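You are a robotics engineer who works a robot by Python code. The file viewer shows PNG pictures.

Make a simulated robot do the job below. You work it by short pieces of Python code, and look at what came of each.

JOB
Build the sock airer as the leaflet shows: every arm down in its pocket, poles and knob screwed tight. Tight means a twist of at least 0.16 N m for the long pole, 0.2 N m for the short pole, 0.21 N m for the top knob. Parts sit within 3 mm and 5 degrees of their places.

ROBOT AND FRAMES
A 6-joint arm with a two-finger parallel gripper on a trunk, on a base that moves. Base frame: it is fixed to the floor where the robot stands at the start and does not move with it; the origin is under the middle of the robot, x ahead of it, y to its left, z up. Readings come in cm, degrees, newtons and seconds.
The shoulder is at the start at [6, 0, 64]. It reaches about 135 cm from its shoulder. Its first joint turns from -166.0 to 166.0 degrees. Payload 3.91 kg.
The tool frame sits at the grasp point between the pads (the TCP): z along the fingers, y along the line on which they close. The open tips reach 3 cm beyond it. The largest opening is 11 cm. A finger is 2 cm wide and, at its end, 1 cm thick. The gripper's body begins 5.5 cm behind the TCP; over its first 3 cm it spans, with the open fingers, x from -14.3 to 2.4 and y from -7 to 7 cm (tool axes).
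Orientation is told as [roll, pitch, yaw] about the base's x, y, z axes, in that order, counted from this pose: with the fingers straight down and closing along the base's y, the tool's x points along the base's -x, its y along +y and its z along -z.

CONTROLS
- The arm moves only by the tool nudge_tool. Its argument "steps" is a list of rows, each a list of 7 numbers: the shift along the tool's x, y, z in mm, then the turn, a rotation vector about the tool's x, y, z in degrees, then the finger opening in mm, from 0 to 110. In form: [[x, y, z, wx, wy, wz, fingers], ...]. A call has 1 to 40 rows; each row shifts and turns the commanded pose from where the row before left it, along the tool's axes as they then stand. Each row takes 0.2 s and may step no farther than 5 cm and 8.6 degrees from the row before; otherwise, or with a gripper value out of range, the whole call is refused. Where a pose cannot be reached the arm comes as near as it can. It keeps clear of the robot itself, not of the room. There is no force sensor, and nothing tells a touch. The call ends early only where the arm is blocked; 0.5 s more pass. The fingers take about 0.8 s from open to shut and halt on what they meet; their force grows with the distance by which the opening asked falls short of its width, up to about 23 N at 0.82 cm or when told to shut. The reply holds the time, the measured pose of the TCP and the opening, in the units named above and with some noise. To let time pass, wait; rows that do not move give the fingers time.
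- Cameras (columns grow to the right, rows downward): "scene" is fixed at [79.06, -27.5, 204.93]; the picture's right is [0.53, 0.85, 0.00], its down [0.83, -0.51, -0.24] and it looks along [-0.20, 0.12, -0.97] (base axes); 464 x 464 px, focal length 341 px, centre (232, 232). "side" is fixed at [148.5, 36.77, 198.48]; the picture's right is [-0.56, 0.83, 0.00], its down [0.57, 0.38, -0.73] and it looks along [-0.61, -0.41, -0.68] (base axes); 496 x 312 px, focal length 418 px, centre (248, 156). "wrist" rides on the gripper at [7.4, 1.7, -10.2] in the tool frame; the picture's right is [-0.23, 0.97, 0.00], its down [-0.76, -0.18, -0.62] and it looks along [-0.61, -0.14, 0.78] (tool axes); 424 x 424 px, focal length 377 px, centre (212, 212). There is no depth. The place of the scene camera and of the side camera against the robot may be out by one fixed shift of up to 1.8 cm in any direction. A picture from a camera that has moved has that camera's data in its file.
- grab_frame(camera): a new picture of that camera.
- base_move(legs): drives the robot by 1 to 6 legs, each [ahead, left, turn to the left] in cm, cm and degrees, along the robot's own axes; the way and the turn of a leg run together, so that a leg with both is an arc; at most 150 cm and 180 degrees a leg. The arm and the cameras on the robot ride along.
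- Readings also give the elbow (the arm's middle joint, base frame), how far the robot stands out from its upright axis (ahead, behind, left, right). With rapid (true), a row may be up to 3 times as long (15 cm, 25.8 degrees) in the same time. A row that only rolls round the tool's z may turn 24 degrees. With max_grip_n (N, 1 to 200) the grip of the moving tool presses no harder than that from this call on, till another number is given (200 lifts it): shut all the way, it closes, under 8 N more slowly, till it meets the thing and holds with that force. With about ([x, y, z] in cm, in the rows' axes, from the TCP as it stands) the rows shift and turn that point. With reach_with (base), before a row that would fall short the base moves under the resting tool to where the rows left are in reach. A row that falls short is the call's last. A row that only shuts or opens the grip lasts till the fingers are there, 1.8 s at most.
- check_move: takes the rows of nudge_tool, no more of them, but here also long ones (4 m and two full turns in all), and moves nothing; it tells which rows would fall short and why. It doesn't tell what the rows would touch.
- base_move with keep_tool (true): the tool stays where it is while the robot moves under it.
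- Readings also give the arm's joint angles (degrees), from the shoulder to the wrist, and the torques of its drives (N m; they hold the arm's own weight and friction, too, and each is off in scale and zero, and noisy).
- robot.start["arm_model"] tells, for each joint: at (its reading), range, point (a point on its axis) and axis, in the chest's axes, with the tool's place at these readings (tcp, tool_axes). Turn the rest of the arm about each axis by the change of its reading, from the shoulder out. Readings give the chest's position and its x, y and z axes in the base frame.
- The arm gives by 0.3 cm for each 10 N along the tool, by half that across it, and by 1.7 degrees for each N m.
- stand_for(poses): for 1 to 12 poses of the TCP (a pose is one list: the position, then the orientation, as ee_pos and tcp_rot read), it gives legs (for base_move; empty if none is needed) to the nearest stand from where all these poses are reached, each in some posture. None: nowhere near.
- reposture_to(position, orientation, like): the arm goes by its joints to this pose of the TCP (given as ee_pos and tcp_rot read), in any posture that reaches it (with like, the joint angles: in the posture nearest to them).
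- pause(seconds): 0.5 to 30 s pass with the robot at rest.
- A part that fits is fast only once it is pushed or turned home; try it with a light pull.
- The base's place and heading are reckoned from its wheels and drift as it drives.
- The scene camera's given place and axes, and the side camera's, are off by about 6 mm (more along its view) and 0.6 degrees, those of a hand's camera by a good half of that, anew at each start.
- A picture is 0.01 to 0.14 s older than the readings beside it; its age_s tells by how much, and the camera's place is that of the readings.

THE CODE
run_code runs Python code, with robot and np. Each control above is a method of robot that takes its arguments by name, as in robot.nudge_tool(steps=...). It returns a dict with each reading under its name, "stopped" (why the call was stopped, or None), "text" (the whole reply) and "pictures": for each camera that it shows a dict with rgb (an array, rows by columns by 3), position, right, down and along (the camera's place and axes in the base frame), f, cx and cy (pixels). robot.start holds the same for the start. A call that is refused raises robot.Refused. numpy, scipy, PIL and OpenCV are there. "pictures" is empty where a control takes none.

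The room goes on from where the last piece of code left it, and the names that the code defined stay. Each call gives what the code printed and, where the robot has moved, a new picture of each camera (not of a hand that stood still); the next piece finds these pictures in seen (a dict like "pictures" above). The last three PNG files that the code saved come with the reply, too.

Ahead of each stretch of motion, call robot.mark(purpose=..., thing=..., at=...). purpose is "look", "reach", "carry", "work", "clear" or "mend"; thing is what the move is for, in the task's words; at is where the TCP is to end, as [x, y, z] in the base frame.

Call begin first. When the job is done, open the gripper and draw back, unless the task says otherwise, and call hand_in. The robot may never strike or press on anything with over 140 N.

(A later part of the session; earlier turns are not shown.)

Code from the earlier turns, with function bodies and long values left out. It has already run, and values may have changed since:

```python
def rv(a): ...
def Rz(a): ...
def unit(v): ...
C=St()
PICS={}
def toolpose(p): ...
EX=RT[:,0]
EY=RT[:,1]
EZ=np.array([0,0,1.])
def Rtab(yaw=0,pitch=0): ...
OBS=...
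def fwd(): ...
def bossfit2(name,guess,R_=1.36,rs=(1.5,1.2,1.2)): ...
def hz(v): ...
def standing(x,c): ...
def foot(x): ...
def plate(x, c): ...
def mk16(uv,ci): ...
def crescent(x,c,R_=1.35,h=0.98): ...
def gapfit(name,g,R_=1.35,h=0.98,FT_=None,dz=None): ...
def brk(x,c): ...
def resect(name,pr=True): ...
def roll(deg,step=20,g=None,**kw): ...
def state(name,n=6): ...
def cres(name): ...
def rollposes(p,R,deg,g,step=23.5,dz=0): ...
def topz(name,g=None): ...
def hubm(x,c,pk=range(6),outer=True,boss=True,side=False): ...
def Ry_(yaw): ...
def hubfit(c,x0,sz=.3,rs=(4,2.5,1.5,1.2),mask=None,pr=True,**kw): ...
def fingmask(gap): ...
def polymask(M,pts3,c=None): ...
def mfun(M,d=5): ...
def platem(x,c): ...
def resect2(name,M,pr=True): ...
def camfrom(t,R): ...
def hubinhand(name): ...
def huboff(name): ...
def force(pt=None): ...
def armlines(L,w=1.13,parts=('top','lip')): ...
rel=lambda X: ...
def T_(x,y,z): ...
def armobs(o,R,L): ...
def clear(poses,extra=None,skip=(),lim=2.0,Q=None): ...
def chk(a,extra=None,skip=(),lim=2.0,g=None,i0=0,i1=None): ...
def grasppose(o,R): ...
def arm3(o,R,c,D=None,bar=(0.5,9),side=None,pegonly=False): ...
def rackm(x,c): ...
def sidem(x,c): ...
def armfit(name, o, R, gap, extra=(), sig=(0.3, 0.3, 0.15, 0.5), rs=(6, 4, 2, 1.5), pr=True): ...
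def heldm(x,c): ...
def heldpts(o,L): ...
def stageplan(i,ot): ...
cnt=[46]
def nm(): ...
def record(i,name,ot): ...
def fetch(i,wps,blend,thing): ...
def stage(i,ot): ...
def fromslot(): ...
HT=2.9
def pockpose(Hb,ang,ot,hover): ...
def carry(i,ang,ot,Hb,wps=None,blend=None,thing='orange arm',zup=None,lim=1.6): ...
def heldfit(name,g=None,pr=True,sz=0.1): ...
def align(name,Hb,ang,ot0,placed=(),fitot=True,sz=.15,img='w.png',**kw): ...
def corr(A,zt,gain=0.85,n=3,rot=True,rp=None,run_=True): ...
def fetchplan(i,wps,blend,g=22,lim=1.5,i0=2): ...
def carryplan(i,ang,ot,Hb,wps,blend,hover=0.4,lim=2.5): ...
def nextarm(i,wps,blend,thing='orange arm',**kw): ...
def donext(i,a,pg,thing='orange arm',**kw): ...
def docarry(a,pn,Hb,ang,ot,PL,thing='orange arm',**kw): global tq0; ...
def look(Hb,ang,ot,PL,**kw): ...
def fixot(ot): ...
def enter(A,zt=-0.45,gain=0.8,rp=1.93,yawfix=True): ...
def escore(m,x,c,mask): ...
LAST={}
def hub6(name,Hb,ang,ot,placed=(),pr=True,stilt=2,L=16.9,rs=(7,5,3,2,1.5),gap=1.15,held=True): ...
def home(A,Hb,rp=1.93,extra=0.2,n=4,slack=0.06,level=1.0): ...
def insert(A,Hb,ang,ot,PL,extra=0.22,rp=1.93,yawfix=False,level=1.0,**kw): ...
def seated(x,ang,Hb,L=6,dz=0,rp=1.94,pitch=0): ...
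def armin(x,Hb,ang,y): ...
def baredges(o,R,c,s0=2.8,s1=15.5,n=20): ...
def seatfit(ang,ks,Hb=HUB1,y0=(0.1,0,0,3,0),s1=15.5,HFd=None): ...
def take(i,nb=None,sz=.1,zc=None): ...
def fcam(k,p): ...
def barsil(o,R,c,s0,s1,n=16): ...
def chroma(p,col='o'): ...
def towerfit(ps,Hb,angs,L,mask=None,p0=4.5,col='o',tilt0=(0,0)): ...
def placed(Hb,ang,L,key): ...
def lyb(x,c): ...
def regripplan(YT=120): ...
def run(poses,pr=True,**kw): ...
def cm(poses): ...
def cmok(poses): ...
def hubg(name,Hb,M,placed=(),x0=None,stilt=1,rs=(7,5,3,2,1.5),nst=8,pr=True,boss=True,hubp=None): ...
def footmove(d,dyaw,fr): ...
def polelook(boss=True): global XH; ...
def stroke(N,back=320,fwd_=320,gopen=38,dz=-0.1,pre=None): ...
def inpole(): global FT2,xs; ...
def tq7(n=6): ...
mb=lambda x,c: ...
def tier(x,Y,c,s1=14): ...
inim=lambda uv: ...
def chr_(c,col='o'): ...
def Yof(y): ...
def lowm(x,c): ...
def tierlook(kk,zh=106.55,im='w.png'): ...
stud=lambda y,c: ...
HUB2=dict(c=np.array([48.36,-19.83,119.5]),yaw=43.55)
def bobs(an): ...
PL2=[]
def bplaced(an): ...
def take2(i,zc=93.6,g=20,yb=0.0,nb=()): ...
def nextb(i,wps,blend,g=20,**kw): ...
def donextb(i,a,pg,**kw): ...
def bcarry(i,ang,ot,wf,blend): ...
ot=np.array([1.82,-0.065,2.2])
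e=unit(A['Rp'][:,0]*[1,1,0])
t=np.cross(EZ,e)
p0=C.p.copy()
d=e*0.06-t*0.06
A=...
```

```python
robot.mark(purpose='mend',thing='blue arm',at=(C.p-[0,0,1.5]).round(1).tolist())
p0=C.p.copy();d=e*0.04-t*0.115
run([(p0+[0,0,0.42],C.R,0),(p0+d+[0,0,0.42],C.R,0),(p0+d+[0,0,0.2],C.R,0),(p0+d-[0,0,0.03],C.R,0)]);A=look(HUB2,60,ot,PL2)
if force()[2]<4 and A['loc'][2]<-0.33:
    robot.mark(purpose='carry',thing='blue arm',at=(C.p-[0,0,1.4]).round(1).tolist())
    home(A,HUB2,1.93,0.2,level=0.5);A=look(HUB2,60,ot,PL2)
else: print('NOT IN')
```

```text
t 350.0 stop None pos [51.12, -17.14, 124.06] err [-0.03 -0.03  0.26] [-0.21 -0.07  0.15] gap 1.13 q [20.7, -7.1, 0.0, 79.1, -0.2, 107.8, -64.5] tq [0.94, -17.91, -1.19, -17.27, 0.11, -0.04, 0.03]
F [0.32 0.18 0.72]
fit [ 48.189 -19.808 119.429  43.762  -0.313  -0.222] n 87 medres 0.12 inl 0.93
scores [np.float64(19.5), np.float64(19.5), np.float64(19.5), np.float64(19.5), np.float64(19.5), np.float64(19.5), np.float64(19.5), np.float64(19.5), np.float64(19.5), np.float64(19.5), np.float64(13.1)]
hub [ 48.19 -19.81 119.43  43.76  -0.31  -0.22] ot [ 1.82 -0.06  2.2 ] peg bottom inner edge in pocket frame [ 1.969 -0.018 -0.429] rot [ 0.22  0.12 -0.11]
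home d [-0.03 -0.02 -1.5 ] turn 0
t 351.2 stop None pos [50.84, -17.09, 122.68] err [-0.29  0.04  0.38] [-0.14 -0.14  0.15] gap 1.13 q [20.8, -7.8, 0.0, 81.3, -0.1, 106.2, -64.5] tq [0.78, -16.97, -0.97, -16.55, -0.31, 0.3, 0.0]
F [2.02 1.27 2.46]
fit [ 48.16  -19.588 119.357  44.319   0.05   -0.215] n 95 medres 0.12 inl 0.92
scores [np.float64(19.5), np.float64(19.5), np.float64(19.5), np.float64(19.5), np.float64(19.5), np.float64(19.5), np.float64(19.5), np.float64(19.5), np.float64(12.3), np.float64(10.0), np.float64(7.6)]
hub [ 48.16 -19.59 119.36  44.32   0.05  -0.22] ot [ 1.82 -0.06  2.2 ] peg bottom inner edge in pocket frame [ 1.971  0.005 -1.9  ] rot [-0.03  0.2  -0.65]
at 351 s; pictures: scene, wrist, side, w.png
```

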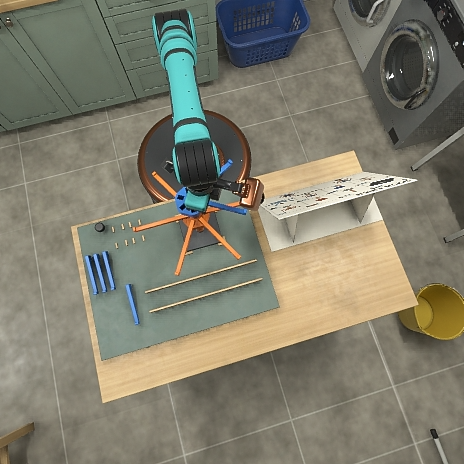

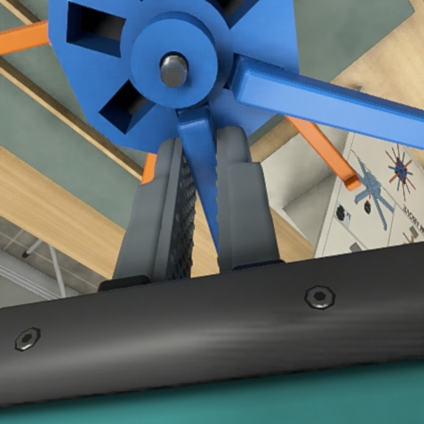

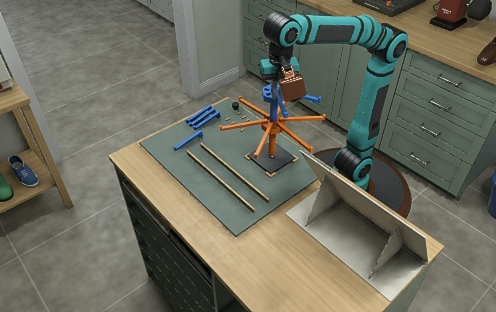

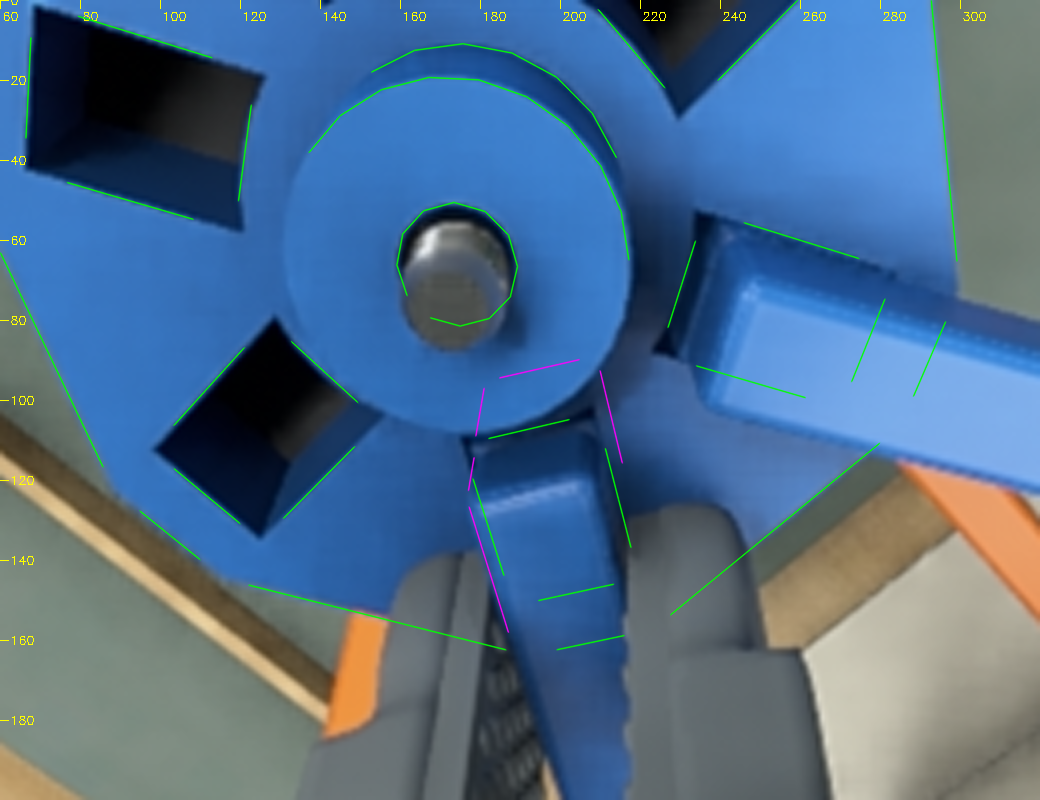

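```python
bplaced(60)
a,pg=nextb(5,[(C.p+[0,0,4.4],C.R,22),(T_(7.5,-8,126.3),Rtab(32,2),22),(T_(13.5,-25,116),Rtab(4,7),22)],[2.2,7,7,2.5],lim=2.5)
ot=donextb(5,a,pg,zc=93.72);print(ot)
a,pn=bcarry(5,-60,ot,lambda pn,Rn:[(C.p+[0,0,7]+EX*0.3,C.R,0),(T_(12,-24,117),Rtab(-14,5),0),(T_(5,-10,127.0),Rtab(-44),0),(pn+[0,0,2.0]-EY*0.3,Rn@rv([0,0,-3]),0)],[3,7,6,2])
```

```text
sim 16 ok True min [ 20.8  -6.9   0.   67.1  -4.2  88.2 -64.4] max [ 44.6  13.9   0.   85.9  -0.  111.4 -29.3] end [ 44.6  13.9   0.   85.9  -4.2  88.2 -29.3] maxstep 4.599999999999994
clear {('fing', 'bpole'): (2.35, 0), ('fing', 'a5'): (0.97, 13)}
[[2.11, 3.37, 123.66], [2.26, 3.06, 125.97], [3.47, 0.51, 126.6], [5.07, -2.88, 126.48], [6.63, -6.33, 125.99], [8.08, -9.85, 124.82], [9.43, -13.46, 122.99], [10.72, -17.12, 120.77], [11.98, -20.7, 118.5], [12.99, -23.51, 115.64], [13.68, -25.38, 112.09], [14.08, -26.35, 107.88], [14.39, -27.08, 103.48], [14.67, -27.72, 99.46], [14.72, -27.85, 96.75], [14.72, -27.85, 95.39]]
t 351.8 stop None pos [51.0, -17.13, 122.62] err [-0.13 -0.    0.32] [-0.21 -0.07  0.15] gap 2.25 q [20.8, -7.7, 0.0, 81.3, -0.2, 106.2, -64.6] tq [0.83, -16.02, -1.48, -15.99, -0.1, 0.25, 0.11]
t 355.8 stop None pos [55.31, -50.63, 95.88] err [ 0.14 -0.07  0.49] [0.24 0.13 0.13] gap 2.04 q [44.6, 13.4, 0.0, 85.8, -4.1, 88.8, -29.5] tq [0.0, -39.46, -2.37, -17.59, 0.09, 0.07, 0.16]
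fit [-0.043 -0.064 -0.001  0.404] n 33 medres 0.09 inl 1.0
in tool [ 1.89 -0.08  4.33] yaw 0.4
t 357.3 stop None pos [54.96, -50.44, 94.17] err [0.1  0.09 0.45] [0.29 0.32 0.13] gap 1.09 q [44.7, 13.3, 0.0, 87.7, -4.2, 87.1, -29.5] tq [0.71, -38.49, -1.43, -18.75, -0.09, 0.19, -0.01]
fit [ 1.985  0.015  2.184 -0.    -0.   ] n 32 medres 0.13 inl 0.84
[1.98477064 0.01458968 2.18418005]
sim 15 ok True min [ 28.7  -5.4   0.   68.4  -4.2  87.6 -29.5] max [ 44.7  13.8   0.   86.6   0.1 111.1  47.7] end [ 28.7  -5.4   0.   76.8  -0.  108.7  47.7] maxstep 10.0
clear {('held', 'bhub'): (0.27, 13), ('fing', 'bhub'): (2.0, 13), ('held', 'bpole'): (1.61, 13), ('fing', 'bpole'): (2.58, 13), ('held', 'b60'): (2.82, 13)}
15 [[14.47, -27.91, 94.92], [14.57, -27.91, 97.31], [14.55, -27.71, 100.88], [14.01, -26.88, 104.98], [13.33, -25.91, 109.05], [12.58, -24.77, 112.99], [11.56, -22.98, 116.42], [10.27, -20.52, 119.3], [8.72, -17.44, 121.68], [7.12, -14.24, 123.97], [5.52, -11.03, 126.01], [3.92, -7.77, 126.9], [2.55, -4.96, 126.88], [1.96, -3.61, 126.03], [1.96, -3.43, 124.85]]
at 357 s; pictures: scene, wrist, side, w.png
```

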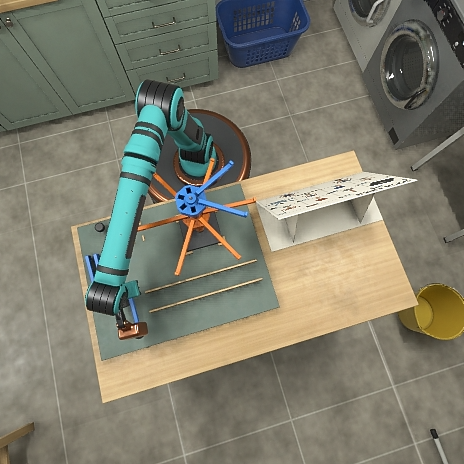

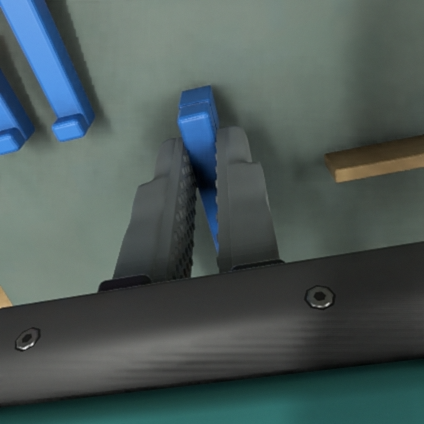

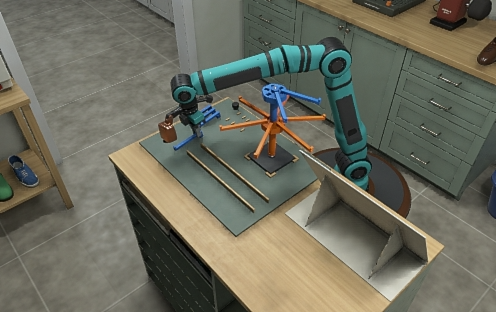

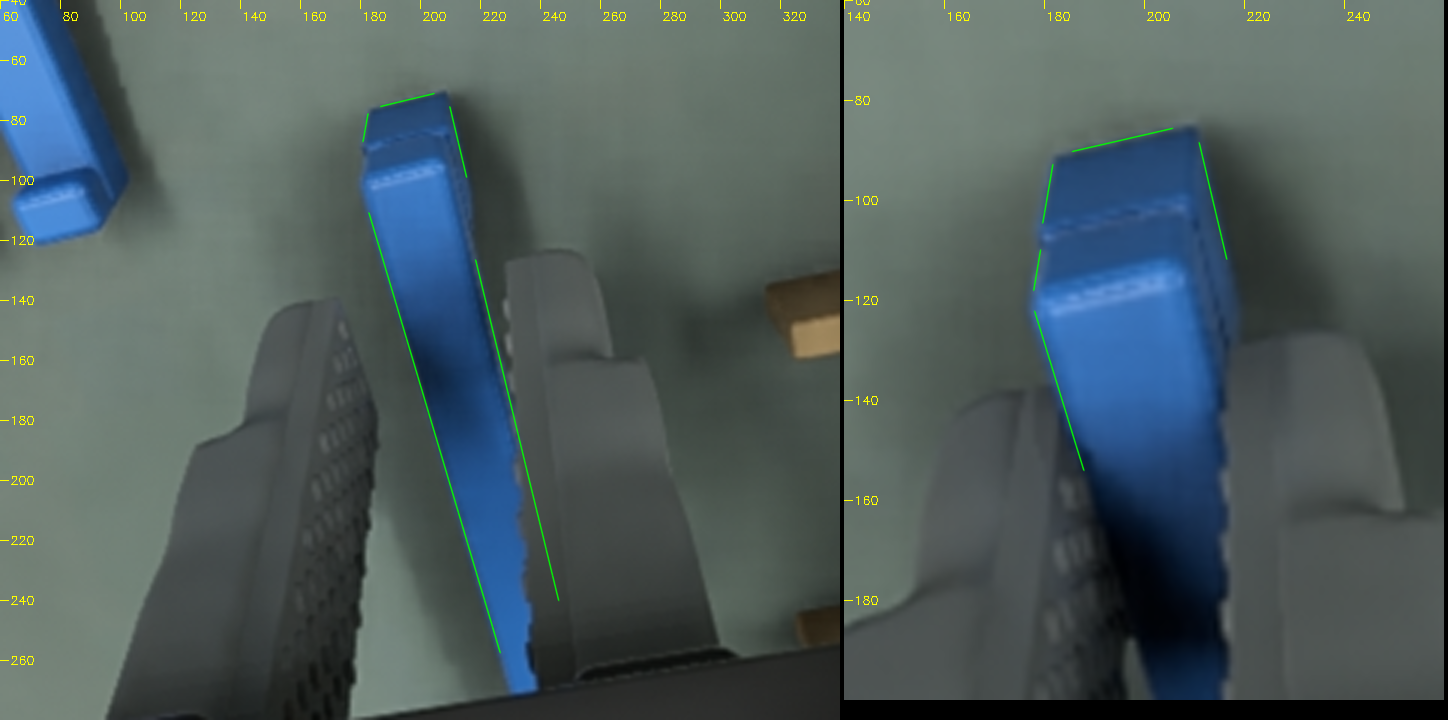

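```python
ot=np.array([1.96,0.005,2.25])
A=docarry(a,pn,HUB2,-60,ot,PL2,thing='blue arm')
def offs(A,rp=1.94):
    c=A['c'];Pm=c['t']+c['R']@(A['ot']+[-0.8,0,HT]);tgt=A['x'][:3]+A['Rp']@[rp+0.8,0,0];d=tgt-Pm
    return d,A['Rp'].T@(d*[1,1,0])
def mouth(A,zt=0.15,gain=0.7):
    d,l=offs(A);print('off',l.round(3),'h',-d[2].round(2));dz=min(d[2]+zt,-0.1);p0=C.p.copy();d=d*[gain,gain,0]
    run([(p0+d+[0,0,dz*0.5],C.R,0),(p0+d+[0,0,dz],C.R,0)])
d,l=offs(A);print(l)
if abs(l[0])>0.06 or abs(l[1])>0.045:
    mouth(A);A=look(HUB2,-60,ot,PL2);print(offs(A))
```

```text
t 360.8 stop None pos [49.19, -23.67, 125.16] err [-0.02 -0.02  0.31] [0.07 0.12 0.25] gap 1.09 q [28.7, -5.7, 0.0, 76.5, 0.0, 109.2, 47.6] tq [0.6, -18.42, -1.1, -17.12, -0.05, -0.06, 0.09]
true [ 49.11 -23.54 125.15] true-cmd [-0.09  0.11  0.29] [0.1  0.14 0.05]
fit [ 48.23  -19.746 119.506  43.367  -2.072   1.096] n 96 medres 0.11 inl 0.95
scores [np.float64(19.6), np.float64(19.6), np.float64(19.6), np.float64(19.6), np.float64(19.6), np.float64(19.6), np.float64(19.6), np.float64(19.6), np.float64(19.6), np.float64(19.6), np.float64(12.9)]
hub [ 48.23 -19.75 119.51  43.37  -2.07   1.1 ] ot [1.96 0.   2.25] peg bottom inner edge in pocket frame [ 1.937 -0.042  0.435] rot [1.44 1.89 0.24]
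[0.01555699 0.02761249 0.00026633]
at 361 s; pictures: scene, wrist, side, w.png
```

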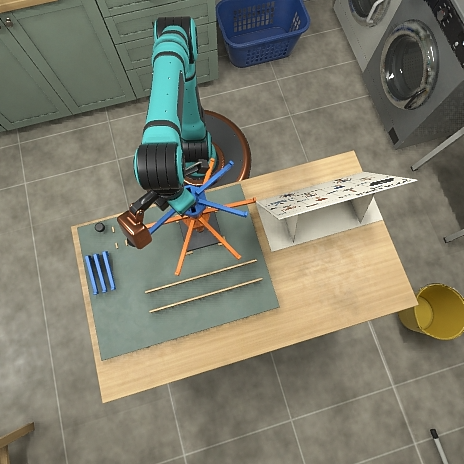

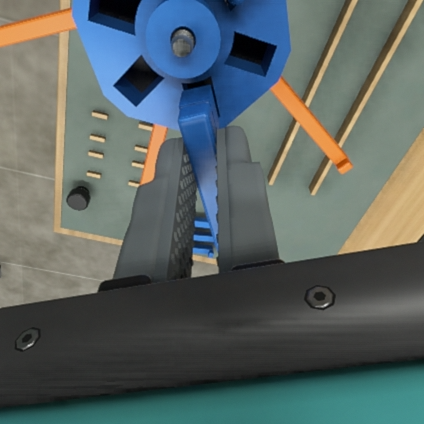

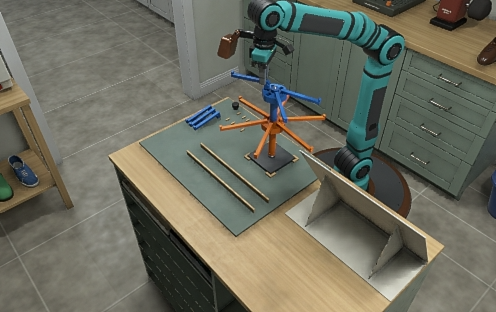

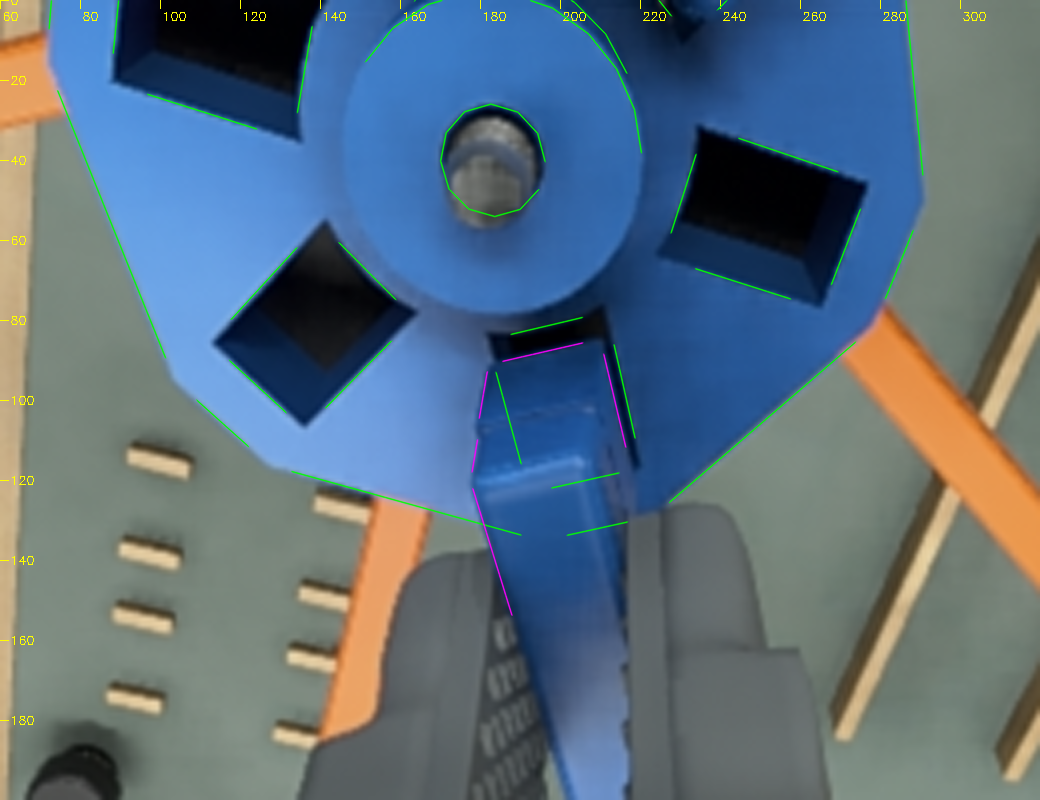

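```python
A=insert(A,HUB2,-60,ot,PL2,extra=0.2,rp=1.94)
```

```text
enter d [ 0.02 -0.01  0.  ] w 0 z0 0.41
t 361.9 stop None pos [49.14, -23.63, 124.38] err [-0.09  0.03  0.39] [0.1  0.02 0.25] gap 1.09 q [28.8, -6.0, 0.0, 77.7, 0.1, 108.3, 47.5] tq [-0.27, -18.91, -1.59, -17.2, -0.25, -0.14, 0.08]
F [ 0.1   0.68 -0.41]
fit [ 48.181 -19.767 119.414  42.73   -1.898   1.151] n 95 medres 0.1 inl 0.95
scores [np.float64(19.3), np.float64(19.3), np.float64(19.3), np.float64(19.3), np.float64(19.3), np.float64(19.3), np.float64(19.3), np.float64(19.3), np.float64(19.3), np.float64(19.3), np.float64(8.2)]
hub [ 48.18 -19.77 119.41  42.73  -1.9    1.15] ot [1.96 0.   2.25] peg bottom inner edge in pocket frame [ 1.94  -0.02  -0.336] rot [1.51 1.78 0.91]
home d [ 0.01 -0.04 -1.65] turn 0
t 363.1 stop None pos [49.07, -23.57, 122.94] err [-0.17  0.13  0.59] [0.1  0.02 0.25] gap 1.09 q [28.7, -6.6, 0.0, 79.8, 0.0, 106.7, 47.6] tq [-0.96, -13.91, -0.91, -11.87, 0.34, 0.24, 0.0]
F [ 0.01 -2.04 10.13]
fit [ 48.227 -19.977 119.536  42.379   1.062   0.168] n 106 medres 0.12 inl 0.91
scores [np.float64(19.3), np.float64(19.3), np.float64(19.3), np.float64(19.3), np.float64(19.3), np.float64(19.3), np.float64(19.3), np.float64(19.3), np.float64(9.8), np.float64(7.5), np.float64(7.1)]
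hub [ 48.23 -19.98 119.54  42.38   1.06   0.17] ot [1.96 0.   2.25] peg bottom inner edge in pocket frame [ 1.888  0.01  -1.671] rot [-0.08 -0.87  1.32]
at 363 s; pictures: scene, wrist, side, w.png
```

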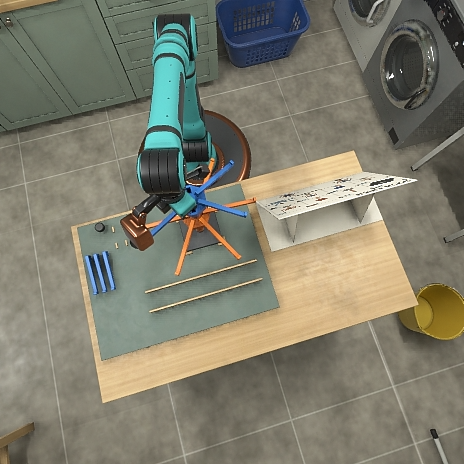

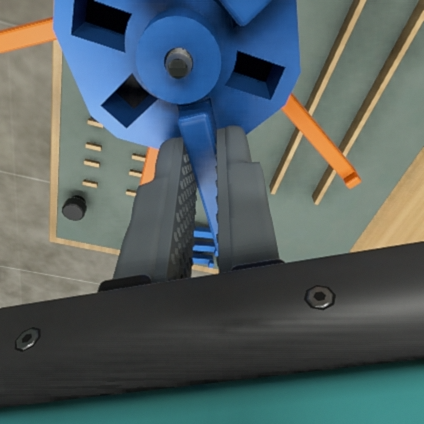

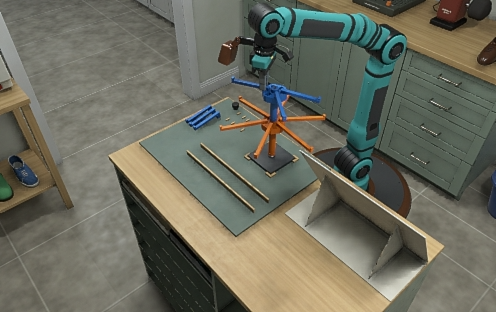

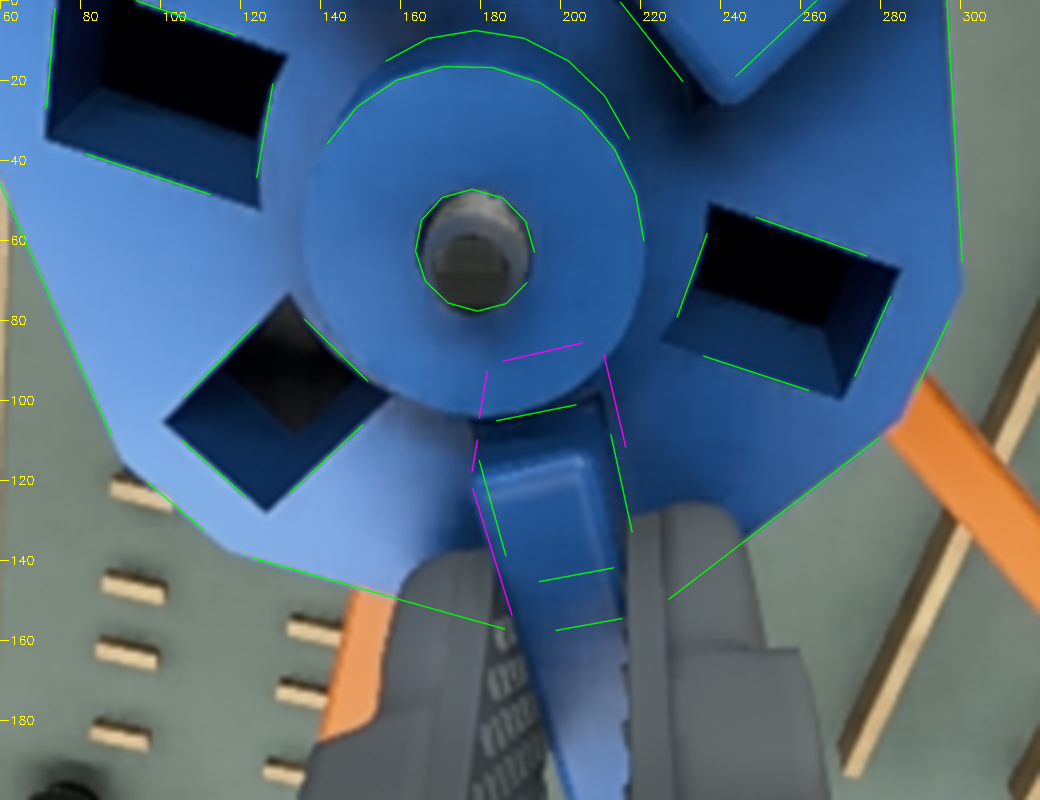

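```python
ax=C.p+(A['x'][:3]-A['c']['t']);ax[:2]+=[0.0,0.04];p0,R0_=C.p+[0,0,0.25],C.R.copy()
angs=np.cumsum([0,3,6.5,8.4,8.4,8.4,8.4,8,6,3.4]);print(angs[-1],ax)
a=[(np.r_[(ax+Rz(w)@(p0-ax))[:2],p0[2]],Rz(w)@R0_,0) for w in angs];assert cmok(a)
robot.mark(purpose='work',thing='blue hub',at=a[-1][0].round(1).tolist())
run(a)
for an in list(PL2): OBS.pop('b%d'%an)
PL2.clear();bplaced(180);bplaced(120);LAST.clear()
A=look(HUB2,0,ot,PL2)
```

```text
60.49999999999999 [ 48.36287798 -19.92565112 118.91155076]
t 365.5 stop None pos [52.12, -20.89, 123.04] err [0.04 0.13 0.44] [-0.11  0.34  0.15] gap 1.09 q [24.3, -5.1, 0.0, 78.4, -0.3, 106.9, -8.5] tq [-0.96, -17.34, -1.52, -15.55, 0.36, -0.12, 0.03]
F [-0.95 -1.63  2.78]
fit [ 48.308 -19.897 119.431  42.791   0.203   1.522] n 109 medres 0.1 inl 0.92
scores [np.float64(19.9), np.float64(19.9), np.float64(19.9), np.float64(19.9), np.float64(19.9), np.float64(19.9), np.float64(19.9), np.float64(19.9), np.float64(19.9), np.float64(7.9)]
hub [ 48.31 -19.9  119.43  42.79   0.2    1.52] ot [1.96 0.   2.25] peg bottom inner edge in pocket frame [ 1.9    0.014 -1.671] rot [ 0.05 -1.14  1.32]
at 365 s; pictures: scene, wrist, side, w.png
```

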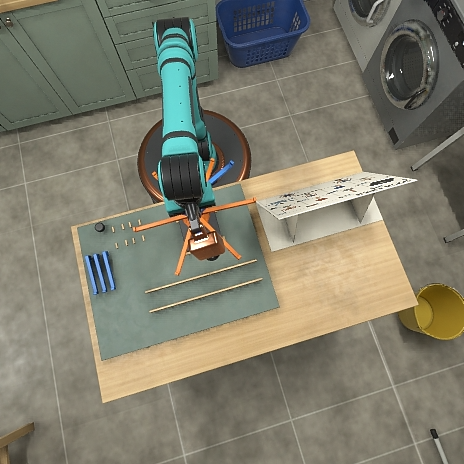

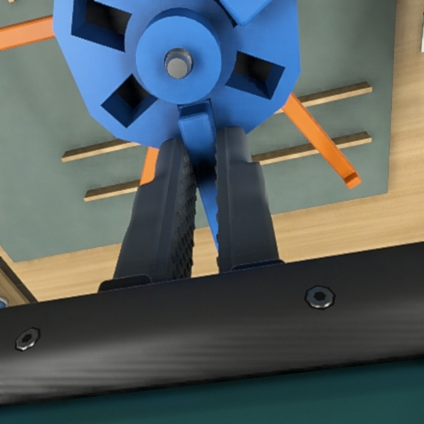

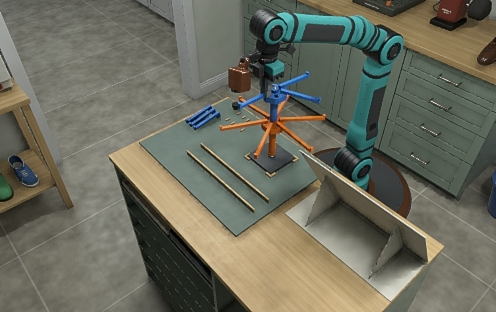

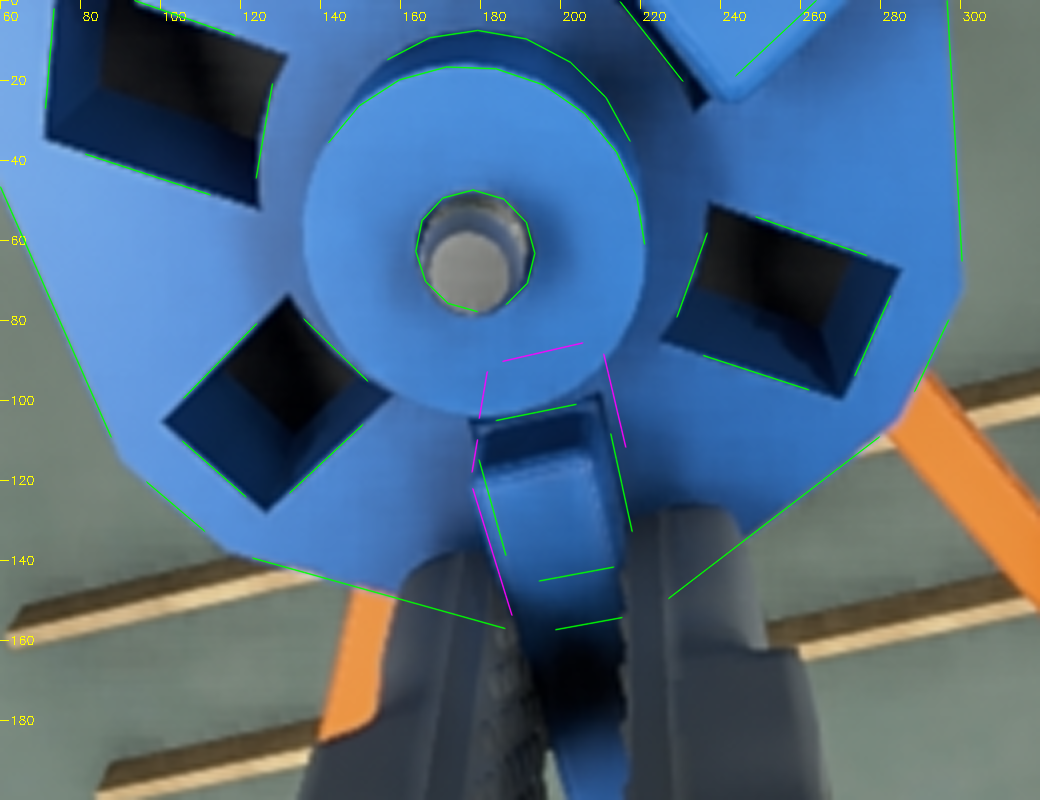

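```python
bplaced(0)
a,pg=nextb(7,[(C.p+[0,0,4.4],C.R,22),(T_(3.3,-14,125.5),Rtab(0,3),22),(T_(2.0,-31.5,115),Rtab(0,8),22)],[2.2,7,7,2.5],lim=3)
ot=donextb(7,a,pg,zc=93.66);print(ot)
a,pn=bcarry(7,60,ot,lambda pn,Rn:[(C.p+[0,0,7]+EX*0.3,C.R,0),(T_(2,-30,116),Rtab(6,5),0),(T_(3.5,-12,127.6),Rtab(26),0),(T_(3.6,0,127.8),Rtab(50),0),(pn+[0,0,2.3]+EX*0.2,Rn@rv([0,0,2]),0)],[3,7,7,3,2])
```

```text
sim 16 ok True min [ 24.6  -4.5   0.   71.1  -5.2  85.2 -38.9] max [ 54.3   6.2   0.   95.7  -0.  111.8  -8.6] end [ 54.3   6.2   0.   95.7  -5.2  85.2 -38.4] maxstep 4.9
clear {('fing', 'a8'): (0.89, 13), ('fing', 'a7'): (0.93, 13)}
[[4.05, -0.14, 123.9], [4.03, -0.47, 126.14], [3.86, -3.54, 126.63], [3.63, -7.79, 126.16], [3.4, -11.92, 125.35], [3.14, -15.88, 123.99], [2.88, -19.65, 122.11], [2.61, -23.31, 119.91], [2.34, -26.9, 117.66], [2.12, -29.67, 114.89], [1.96, -31.44, 111.49], [1.87, -32.22, 107.47], [1.79, -32.63, 103.21], [1.73, -32.98, 99.31], [1.71, -33.05, 96.71], [1.71, -33.05, 95.4]]
t 366.2 stop None pos [52.09, -20.7, 122.89] err [0.01 0.32 0.29] [0.03 0.1  0.35] gap 2.18 q [24.4, -5.3, 0.0, 78.7, 0.0, 106.5, -8.7] tq [1.0, -19.87, -1.15, -16.78, -0.06, -0.24, 0.03]
t 370.1 stop None pos [41.35, -52.28, 95.83] err [ 0.1  -0.09  0.43] [0.35 0.07 0.14] gap 2.01 q [54.4, 5.9, 0.0, 95.4, -5.1, 85.8, -38.7] tq [0.82, -32.07, -1.03, -18.88, 0.1, 0.15, 0.02]
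fit [ 0.02  -0.039  0.003  0.396] n 31 medres 0.12 inl 0.97
in tool [1.93 0.05 4.25] yaw 0.4
t 371.6 stop None pos [40.96, -52.11, 93.73] err [ 0.02 -0.07  0.07] [ 0.06 -0.26 -0.03] gap 1.1 q [54.6, 5.7, 0.0, 97.7, -5.0, 83.5, -38.8] tq [0.41, -32.36, -0.6, -19.03, 0.04, 0.03, 0.11]
fit [ 1.853 -0.072  2.271  0.    -0.   ] n 33 medres 0.22 inl 0.79
[ 1.85276005 -0.07248879  2.27078228]
sim 17 ok True min [ 20.9  -6.4   0.   69.5  -5.3  84.6 -64.5] max [ 54.4   6.    0.   96.4  -0.  112.1 -38.4] end [ 20.9  -6.4   0.   77.6  -0.  108.8 -64.5] maxstep 4.400000000000002
clear {('fing', 'a8'): (2.9, 0), ('held', 'a8'): (1.97, 0), ('held', 'bpole'): (1.25, 13), ('held', 'bhub'): (0.27, 15), ('held', 'b0'): (0.95, 15), ('held', 'b120'): (0.95, 15), ('fing', 'bpole'): (2.45, 15), ('fing', 'bhub'): (1.94, 15), ('fing', 'b120'): (1.62, 15), ('fing', 'b0'): (1.66, 15), ('held', 'b180'): (2.82, 15)}
17 [[1.43, -32.99, 94.9], [1.54, -32.99, 97.4], [1.67, -32.8, 101.12], [1.78, -32.05, 105.47], [1.87, -31.2, 109.8], [2.01, -29.76, 113.73], [2.21, -27.42, 117.05], [2.48, -24.18, 119.75], [2.79, -20.48, 122.14], [3.1, -16.77, 124.5], [3.34, -13.01, 126.33], [3.49, -9.17, 127.4], [3.56, -5.25, 127.71], [3.58, -1.3, 127.77], [2.74, 2.03, 127.46], [2.11, 3.3, 126.18], [2.0, 3.3, 124.94]]
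at 372 s; pictures: scene, wrist, side, w.png
```

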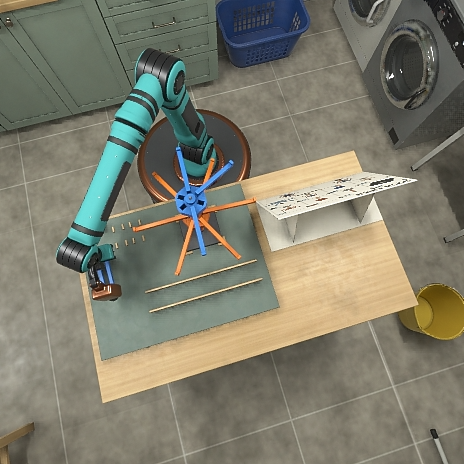

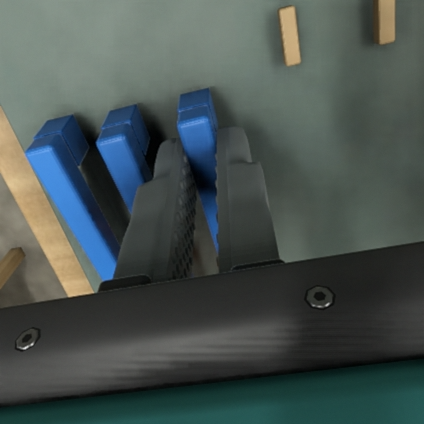

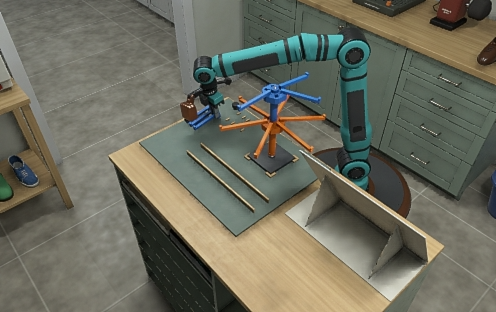

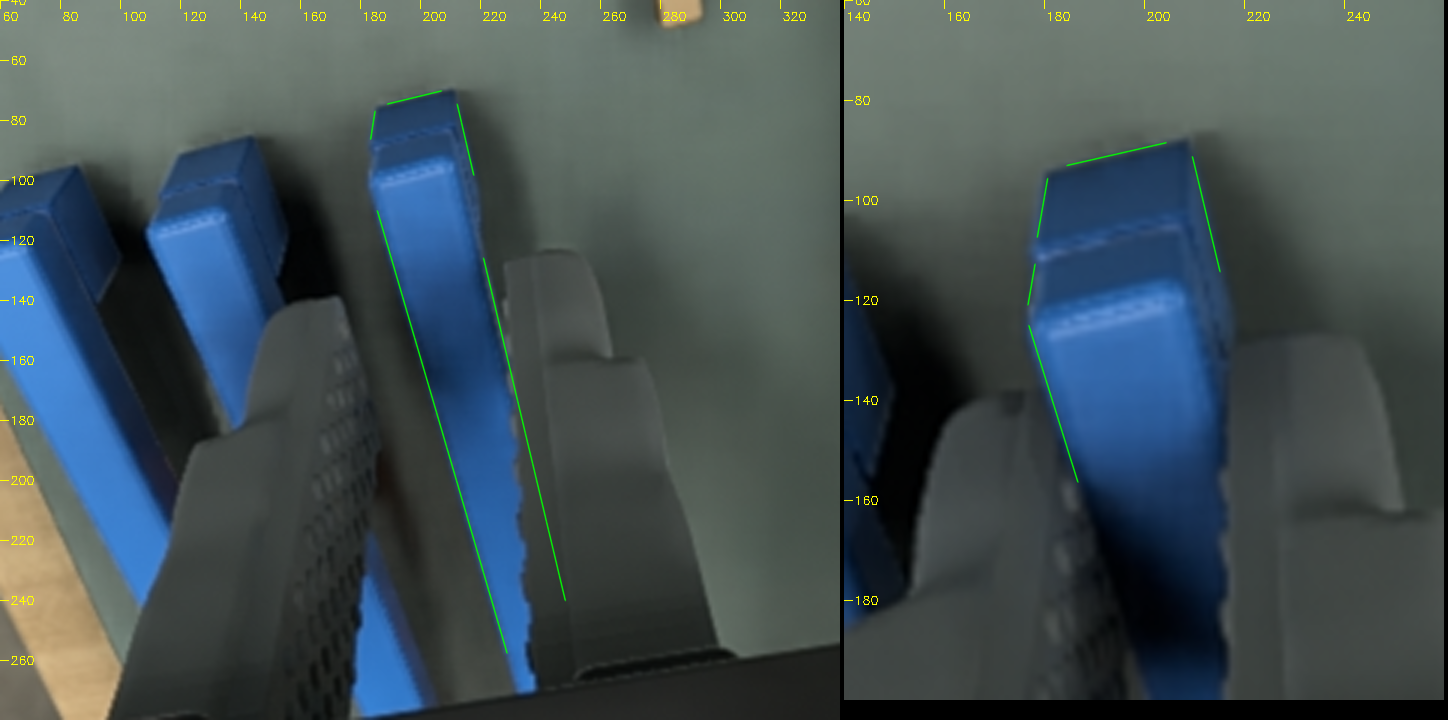

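```python
print(C.t,[toolpose(PICS[kk])[0].round(2) for kk in PICS if kk[0]=='w' and kk[1:].isdigit() and int(kk[1:])>135 and PICS[kk]['cmd'][0][2]<94])
ot=np.array([1.90,-0.06,2.14])
A=docarry(a,pn,HUB2,60,ot,PL2,thing='blue arm')
d,l=offs(A);print(l)
if abs(l[0])>0.06 or abs(l[1])>0.045:
    mouth(A,0.1);A=look(HUB2,60,ot,PL2);print(offs(A))
```

```text
[ 40.82303002 -52.16521099  93.82729067] [array([ 55.68, -47.81,  93.84]), array([ 54.87, -50.48,  94.14]), array([ 40.82, -52.17,  93.83])]
t 375.5 stop None pos [50.84, -16.69, 125.32] err [-0.16  0.47  0.38] [ 0.14 -0.14  0.05] gap 1.1 q [20.6, -6.9, 0.0, 77.5, 0.2, 109.2, -64.1] tq [0.62, -16.91, -1.49, -17.17, 0.21, -0.08, 0.01]
true [ 50.9  -16.74 125.24] true-cmd [-0.1   0.42  0.3 ] [ 0.16 -0.21  0.08]
fit [ 48.359 -19.699 119.363  43.295   0.099  -0.214] n 59 medres 0.11 inl 0.92
scores [np.float64(19.5), np.float64(19.5), np.float64(19.5), np.float64(19.5), np.float64(19.5), np.float64(19.5), np.float64(19.5), np.float64(19.5), np.float64(19.5), np.float64(19.5), np.float64(9.8)]
hub [ 48.36 -19.7  119.36  43.3    0.1   -0.21] ot [ 1.9  -0.06  2.14] peg bottom inner edge in pocket frame [2.005 0.336 0.826] rot [ 0.05 -0.04  0.33]
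[-0.06208163 -0.34187538 -0.00020105]
off [-0.062 -0.342 -0.   ] h 0.83
t 376.2 stop None pos [50.97, -17.08, 124.55] err [-0.16  0.29  0.34] [ 0.14 -0.14  0.05] gap 1.1 q [21.0, -6.9, 0.0, 78.3, 0.2, 108.4, -64.5] tq [0.06, -17.86, -1.77, -17.11, 0.11, -0.01, 0.04]
F [ 0.5   0.14 -0.27]
fit [ 48.284 -19.799 119.399  43.166  -0.181  -0.011] n 53 medres 0.13 inl 0.89
scores [np.float64(19.2), np.float64(19.2), np.float64(19.2), np.float64(19.2), np.float64(19.2), np.float64(19.2), np.float64(19.2), np.float64(19.2), np.float64(19.2), np.float64(19.2), np.float64(19.2)]
hub [ 48.28 -19.8  119.4   43.17  -0.18  -0.01] ot [ 1.9  -0.06  2.14] peg bottom inner edge in pocket frame [ 1.899 -0.106  0.107] rot [ 0.11 -0.13  0.36]
(array([-0.03923716,  0.10163008, -0.10891597]), array([0.04090702, 0.10096899, 0.00032802]))
at 376 s; pictures: scene, wrist, side, w.png
```

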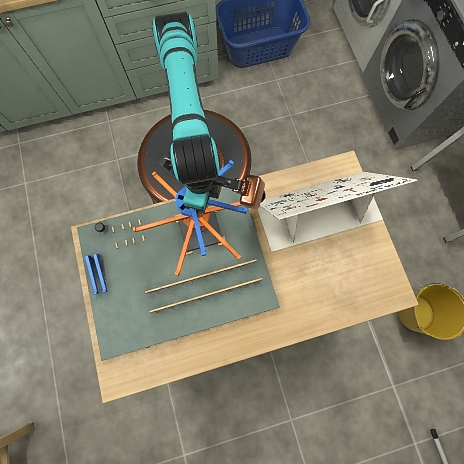

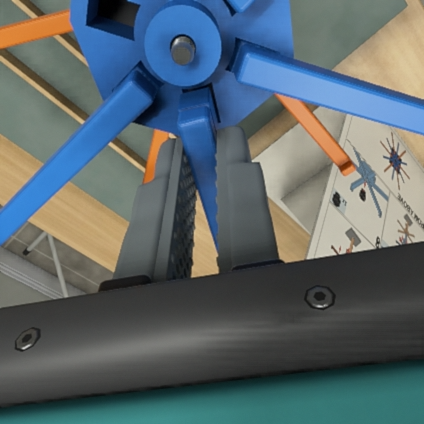

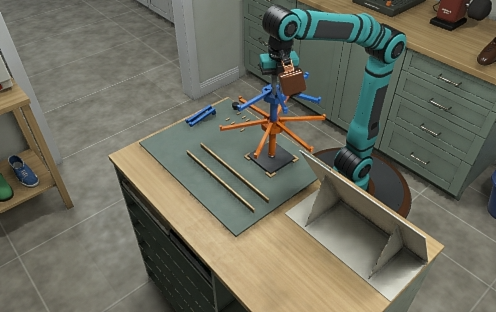

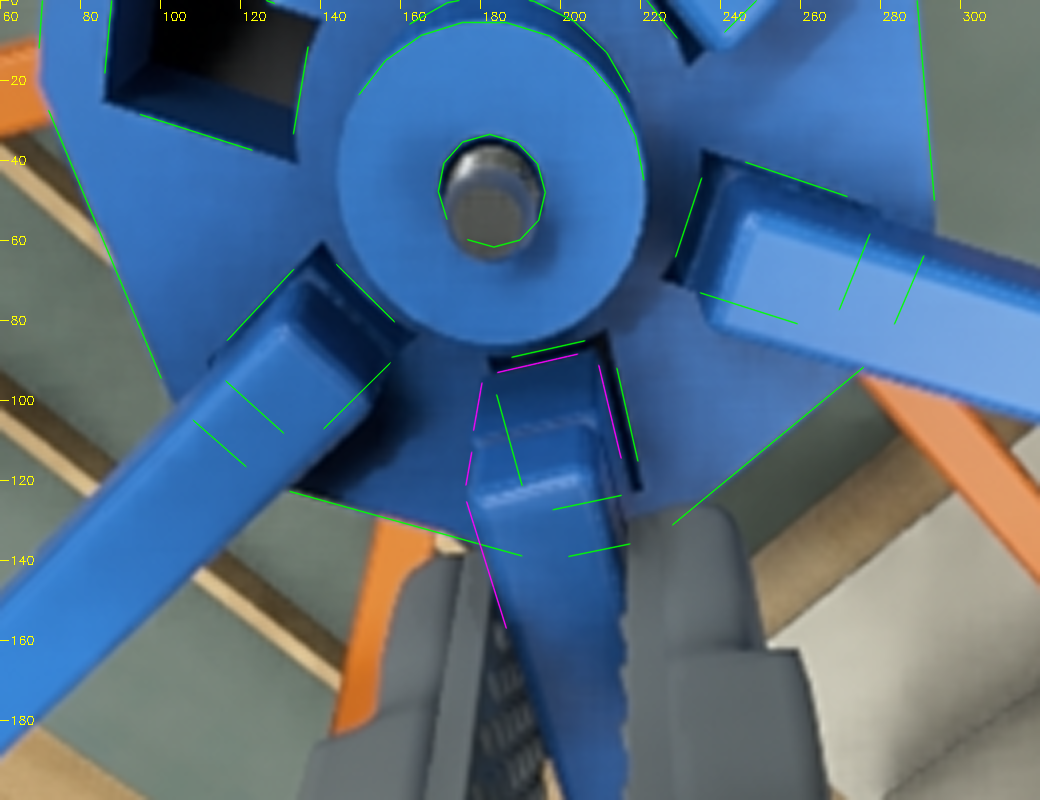

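```python
ot=np.array([1.90,-0.04,2.14]);A=align('w%d'%cnt[0],HUB2,60,ot,PL2,fitot=False,stilt=2)
def goin(A,ang,gain=0.5,level=1.0,zt=-0.45):
    d,l=offs(A);print('off',l.round(3));p0=C.p.copy();dh=d*[gain,gain,0];dz=d[2]+zt
    run([(p0+dh+[0,0,-0.03],C.R,0),(p0+dh+[0,0,dz*0.5],C.R,0),(p0+dh+[0,0,dz],C.R,0)]);A=look(HUB2,ang,ot,PL2)
    if force()[2]<3.5 and A['loc'][2]<-0.28:
        home(A,HUB2,1.94,0.18,level=level);A=look(HUB2,ang,ot,PL2)
    else: print('NOT IN')
    return A
A=goin(A,60)
```

```text
fit [ 48.284 -19.799 119.399  43.166  -0.181  -0.011] n 53 medres 0.13 inl 0.89
scores [np.float64(19.2), np.float64(19.2), np.float64(19.2), np.float64(19.2), np.float64(19.2), np.float64(19.2), np.float64(19.2), np.float64(19.2), np.float64(19.2), np.float64(19.2), np.float64(19.2)]
hub [ 48.28 -19.8  119.4   43.17  -0.18  -0.01] ot [ 1.9  -0.04  2.14] peg bottom inner edge in pocket frame [ 1.899 -0.086  0.107] rot [ 0.11 -0.13  0.36]
off [0.041 0.081 0.   ]
t 377.0 stop None pos [51.0, -17.24, 124.43] err [-0.12  0.08  0.77] [-0.01 -0.28  0.15] gap 1.1 q [21.0, -7.0, 0.0, 78.7, 0.1, 107.9, -64.6] tq [2.19, -12.06, -1.43, -11.36, -0.4, 0.76, 0.05]
F [ 3.78  1.43 11.76]
fit [ 48.284 -19.717 119.484  43.288  -0.205  -0.106] n 58 medres 0.1 inl 0.9
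scores [np.float64(19.1), np.float64(19.1), np.float64(19.1), np.float64(19.1), np.float64(19.1), np.float64(19.1), np.float64(19.1), np.float64(19.1), np.float64(19.1), np.float64(19.1), np.float64(19.1)]
hub [ 48.28 -19.72 119.48  43.29  -0.21  -0.11] ot [ 1.9  -0.04  2.14] peg bottom inner edge in pocket frame [ 1.838 -0.091 -0.132] rot [-0.01 -0.11  0.35]
NOT IN
at 377 s; pictures: scene, wrist, side, w.png
```

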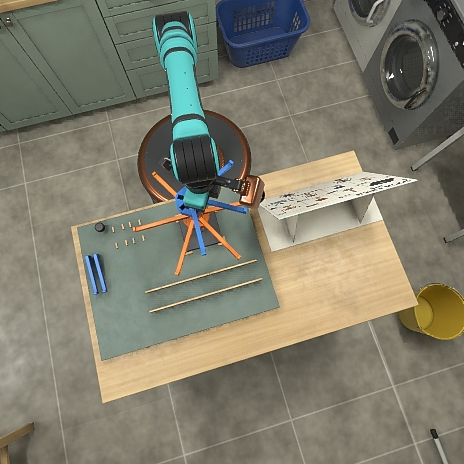

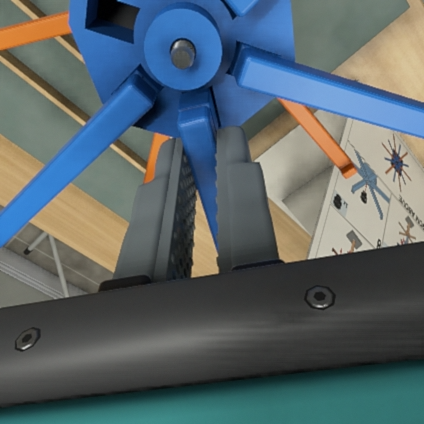

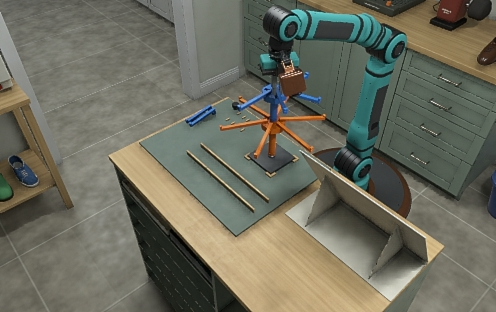

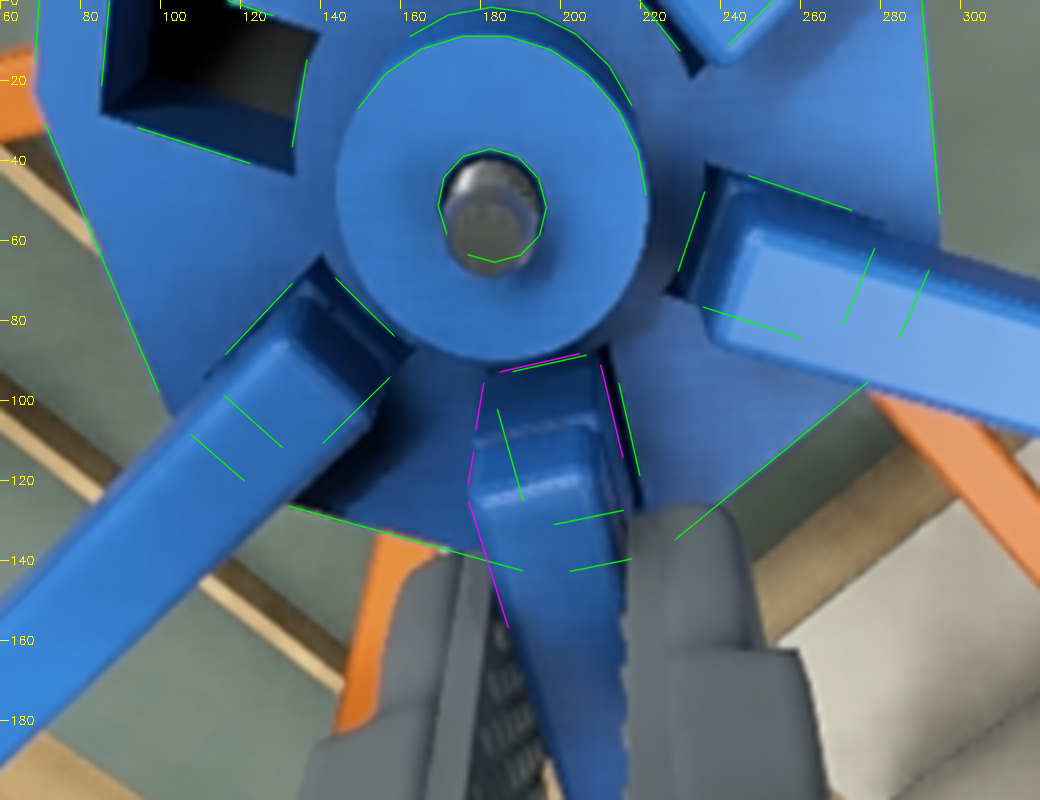

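```python
def retry(A,ang,level=1.0,gain=0.85):
    F=force();d,l=offs(A);dh=(d*[1,1,0]+F*[0.013,0.013,0])*gain;up=0.03*F[2]+0.22;p0=C.p.copy();print('shift',dh.round(2),'up',up.round(2))
    dn=-0.25+0.03*F[2]-0.05
    robot.mark(purpose='mend',thing='blue arm',at=(C.p-[0,0,1.5]).round(1).tolist())
    run([(p0+[0,0,up],C.R,0),(p0+dh+[0,0,up],C.R,0),(p0+dh+[0,0,(up+dn)/2],C.R,0),(p0+dh+[0,0,dn],C.R,0)]);A=look(HUB2,ang,ot,PL2)
    if force()[2]<3.5 and A['loc'][2]<-0.25:
        robot.mark(purpose='carry',thing='blue arm',at=(C.p-[0,0,1.4]).round(1).tolist())
        home(A,HUB2,1.94,0.18,level=level);A=look(HUB2,ang,ot,PL2)
    else: print('NOT IN')
    return A
A=retry(A,60)
```

```text
shift [0.05 0.13 0.  ] up 0.57
t 378.1 stop None pos [51.06, -16.99, 123.94] err [-0.11  0.21  0.23] [ 0.07 -0.21  0.05] gap 1.1 q [20.8, -7.1, 0.0, 79.2, 0.2, 107.6, -64.4] tq [-0.13, -17.52, -1.92, -17.32, 0.04, -0.03, -0.04]
F [ 0.44  0.41 -0.46]
fit [ 48.252 -19.885 119.269  43.024  -0.048  -0.11 ] n 53 medres 0.14 inl 0.87
scores [np.float64(19.2), np.float64(19.2), np.float64(19.2), np.float64(19.2), np.float64(19.2), np.float64(19.2), np.float64(19.2), np.float64(19.2), np.float64(19.2), np.float64(13.4), np.float64(12.7)]
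hub [ 48.25 -19.88 119.27  43.02  -0.05  -0.11] ot [ 1.9  -0.04  2.14] peg bottom inner edge in pocket frame [ 1.999 -0.029 -0.522] rot [ 0.03 -0.01  0.52]
home d [-0.06 -0.01 -1.39] turn 0
t 379.2 stop None pos [51.1, -16.95, 122.75] err [-0.01  0.25  0.43] [ 0.07 -0.21  0.05] gap 1.1 q [20.9, -7.6, 0.0, 81.1, 0.2, 106.2, -64.5] tq [-0.3, -17.34, -1.06, -16.35, -0.09, -0.03, 0.11]
F [0.7  0.85 1.1 ]
fit [ 48.327 -19.774 119.416  43.153  -0.119  -0.054] n 62 medres 0.14 inl 0.94
scores [np.float64(19.1), np.float64(19.1), np.float64(19.1), np.float64(19.1), np.float64(19.1), np.float64(19.1), np.float64(19.1), np.float64(19.1), np.float64(19.1), np.float64(19.1), np.float64(19.1)]
hub [ 48.33 -19.77 119.42  43.15  -0.12  -0.05] ot [ 1.9  -0.04  2.14] peg bottom inner edge in pocket frame [ 1.921 -0.035 -1.768] rot [ 0.09 -0.2   0.46]
at 379 s; pictures: scene, wrist, side, w.png
```

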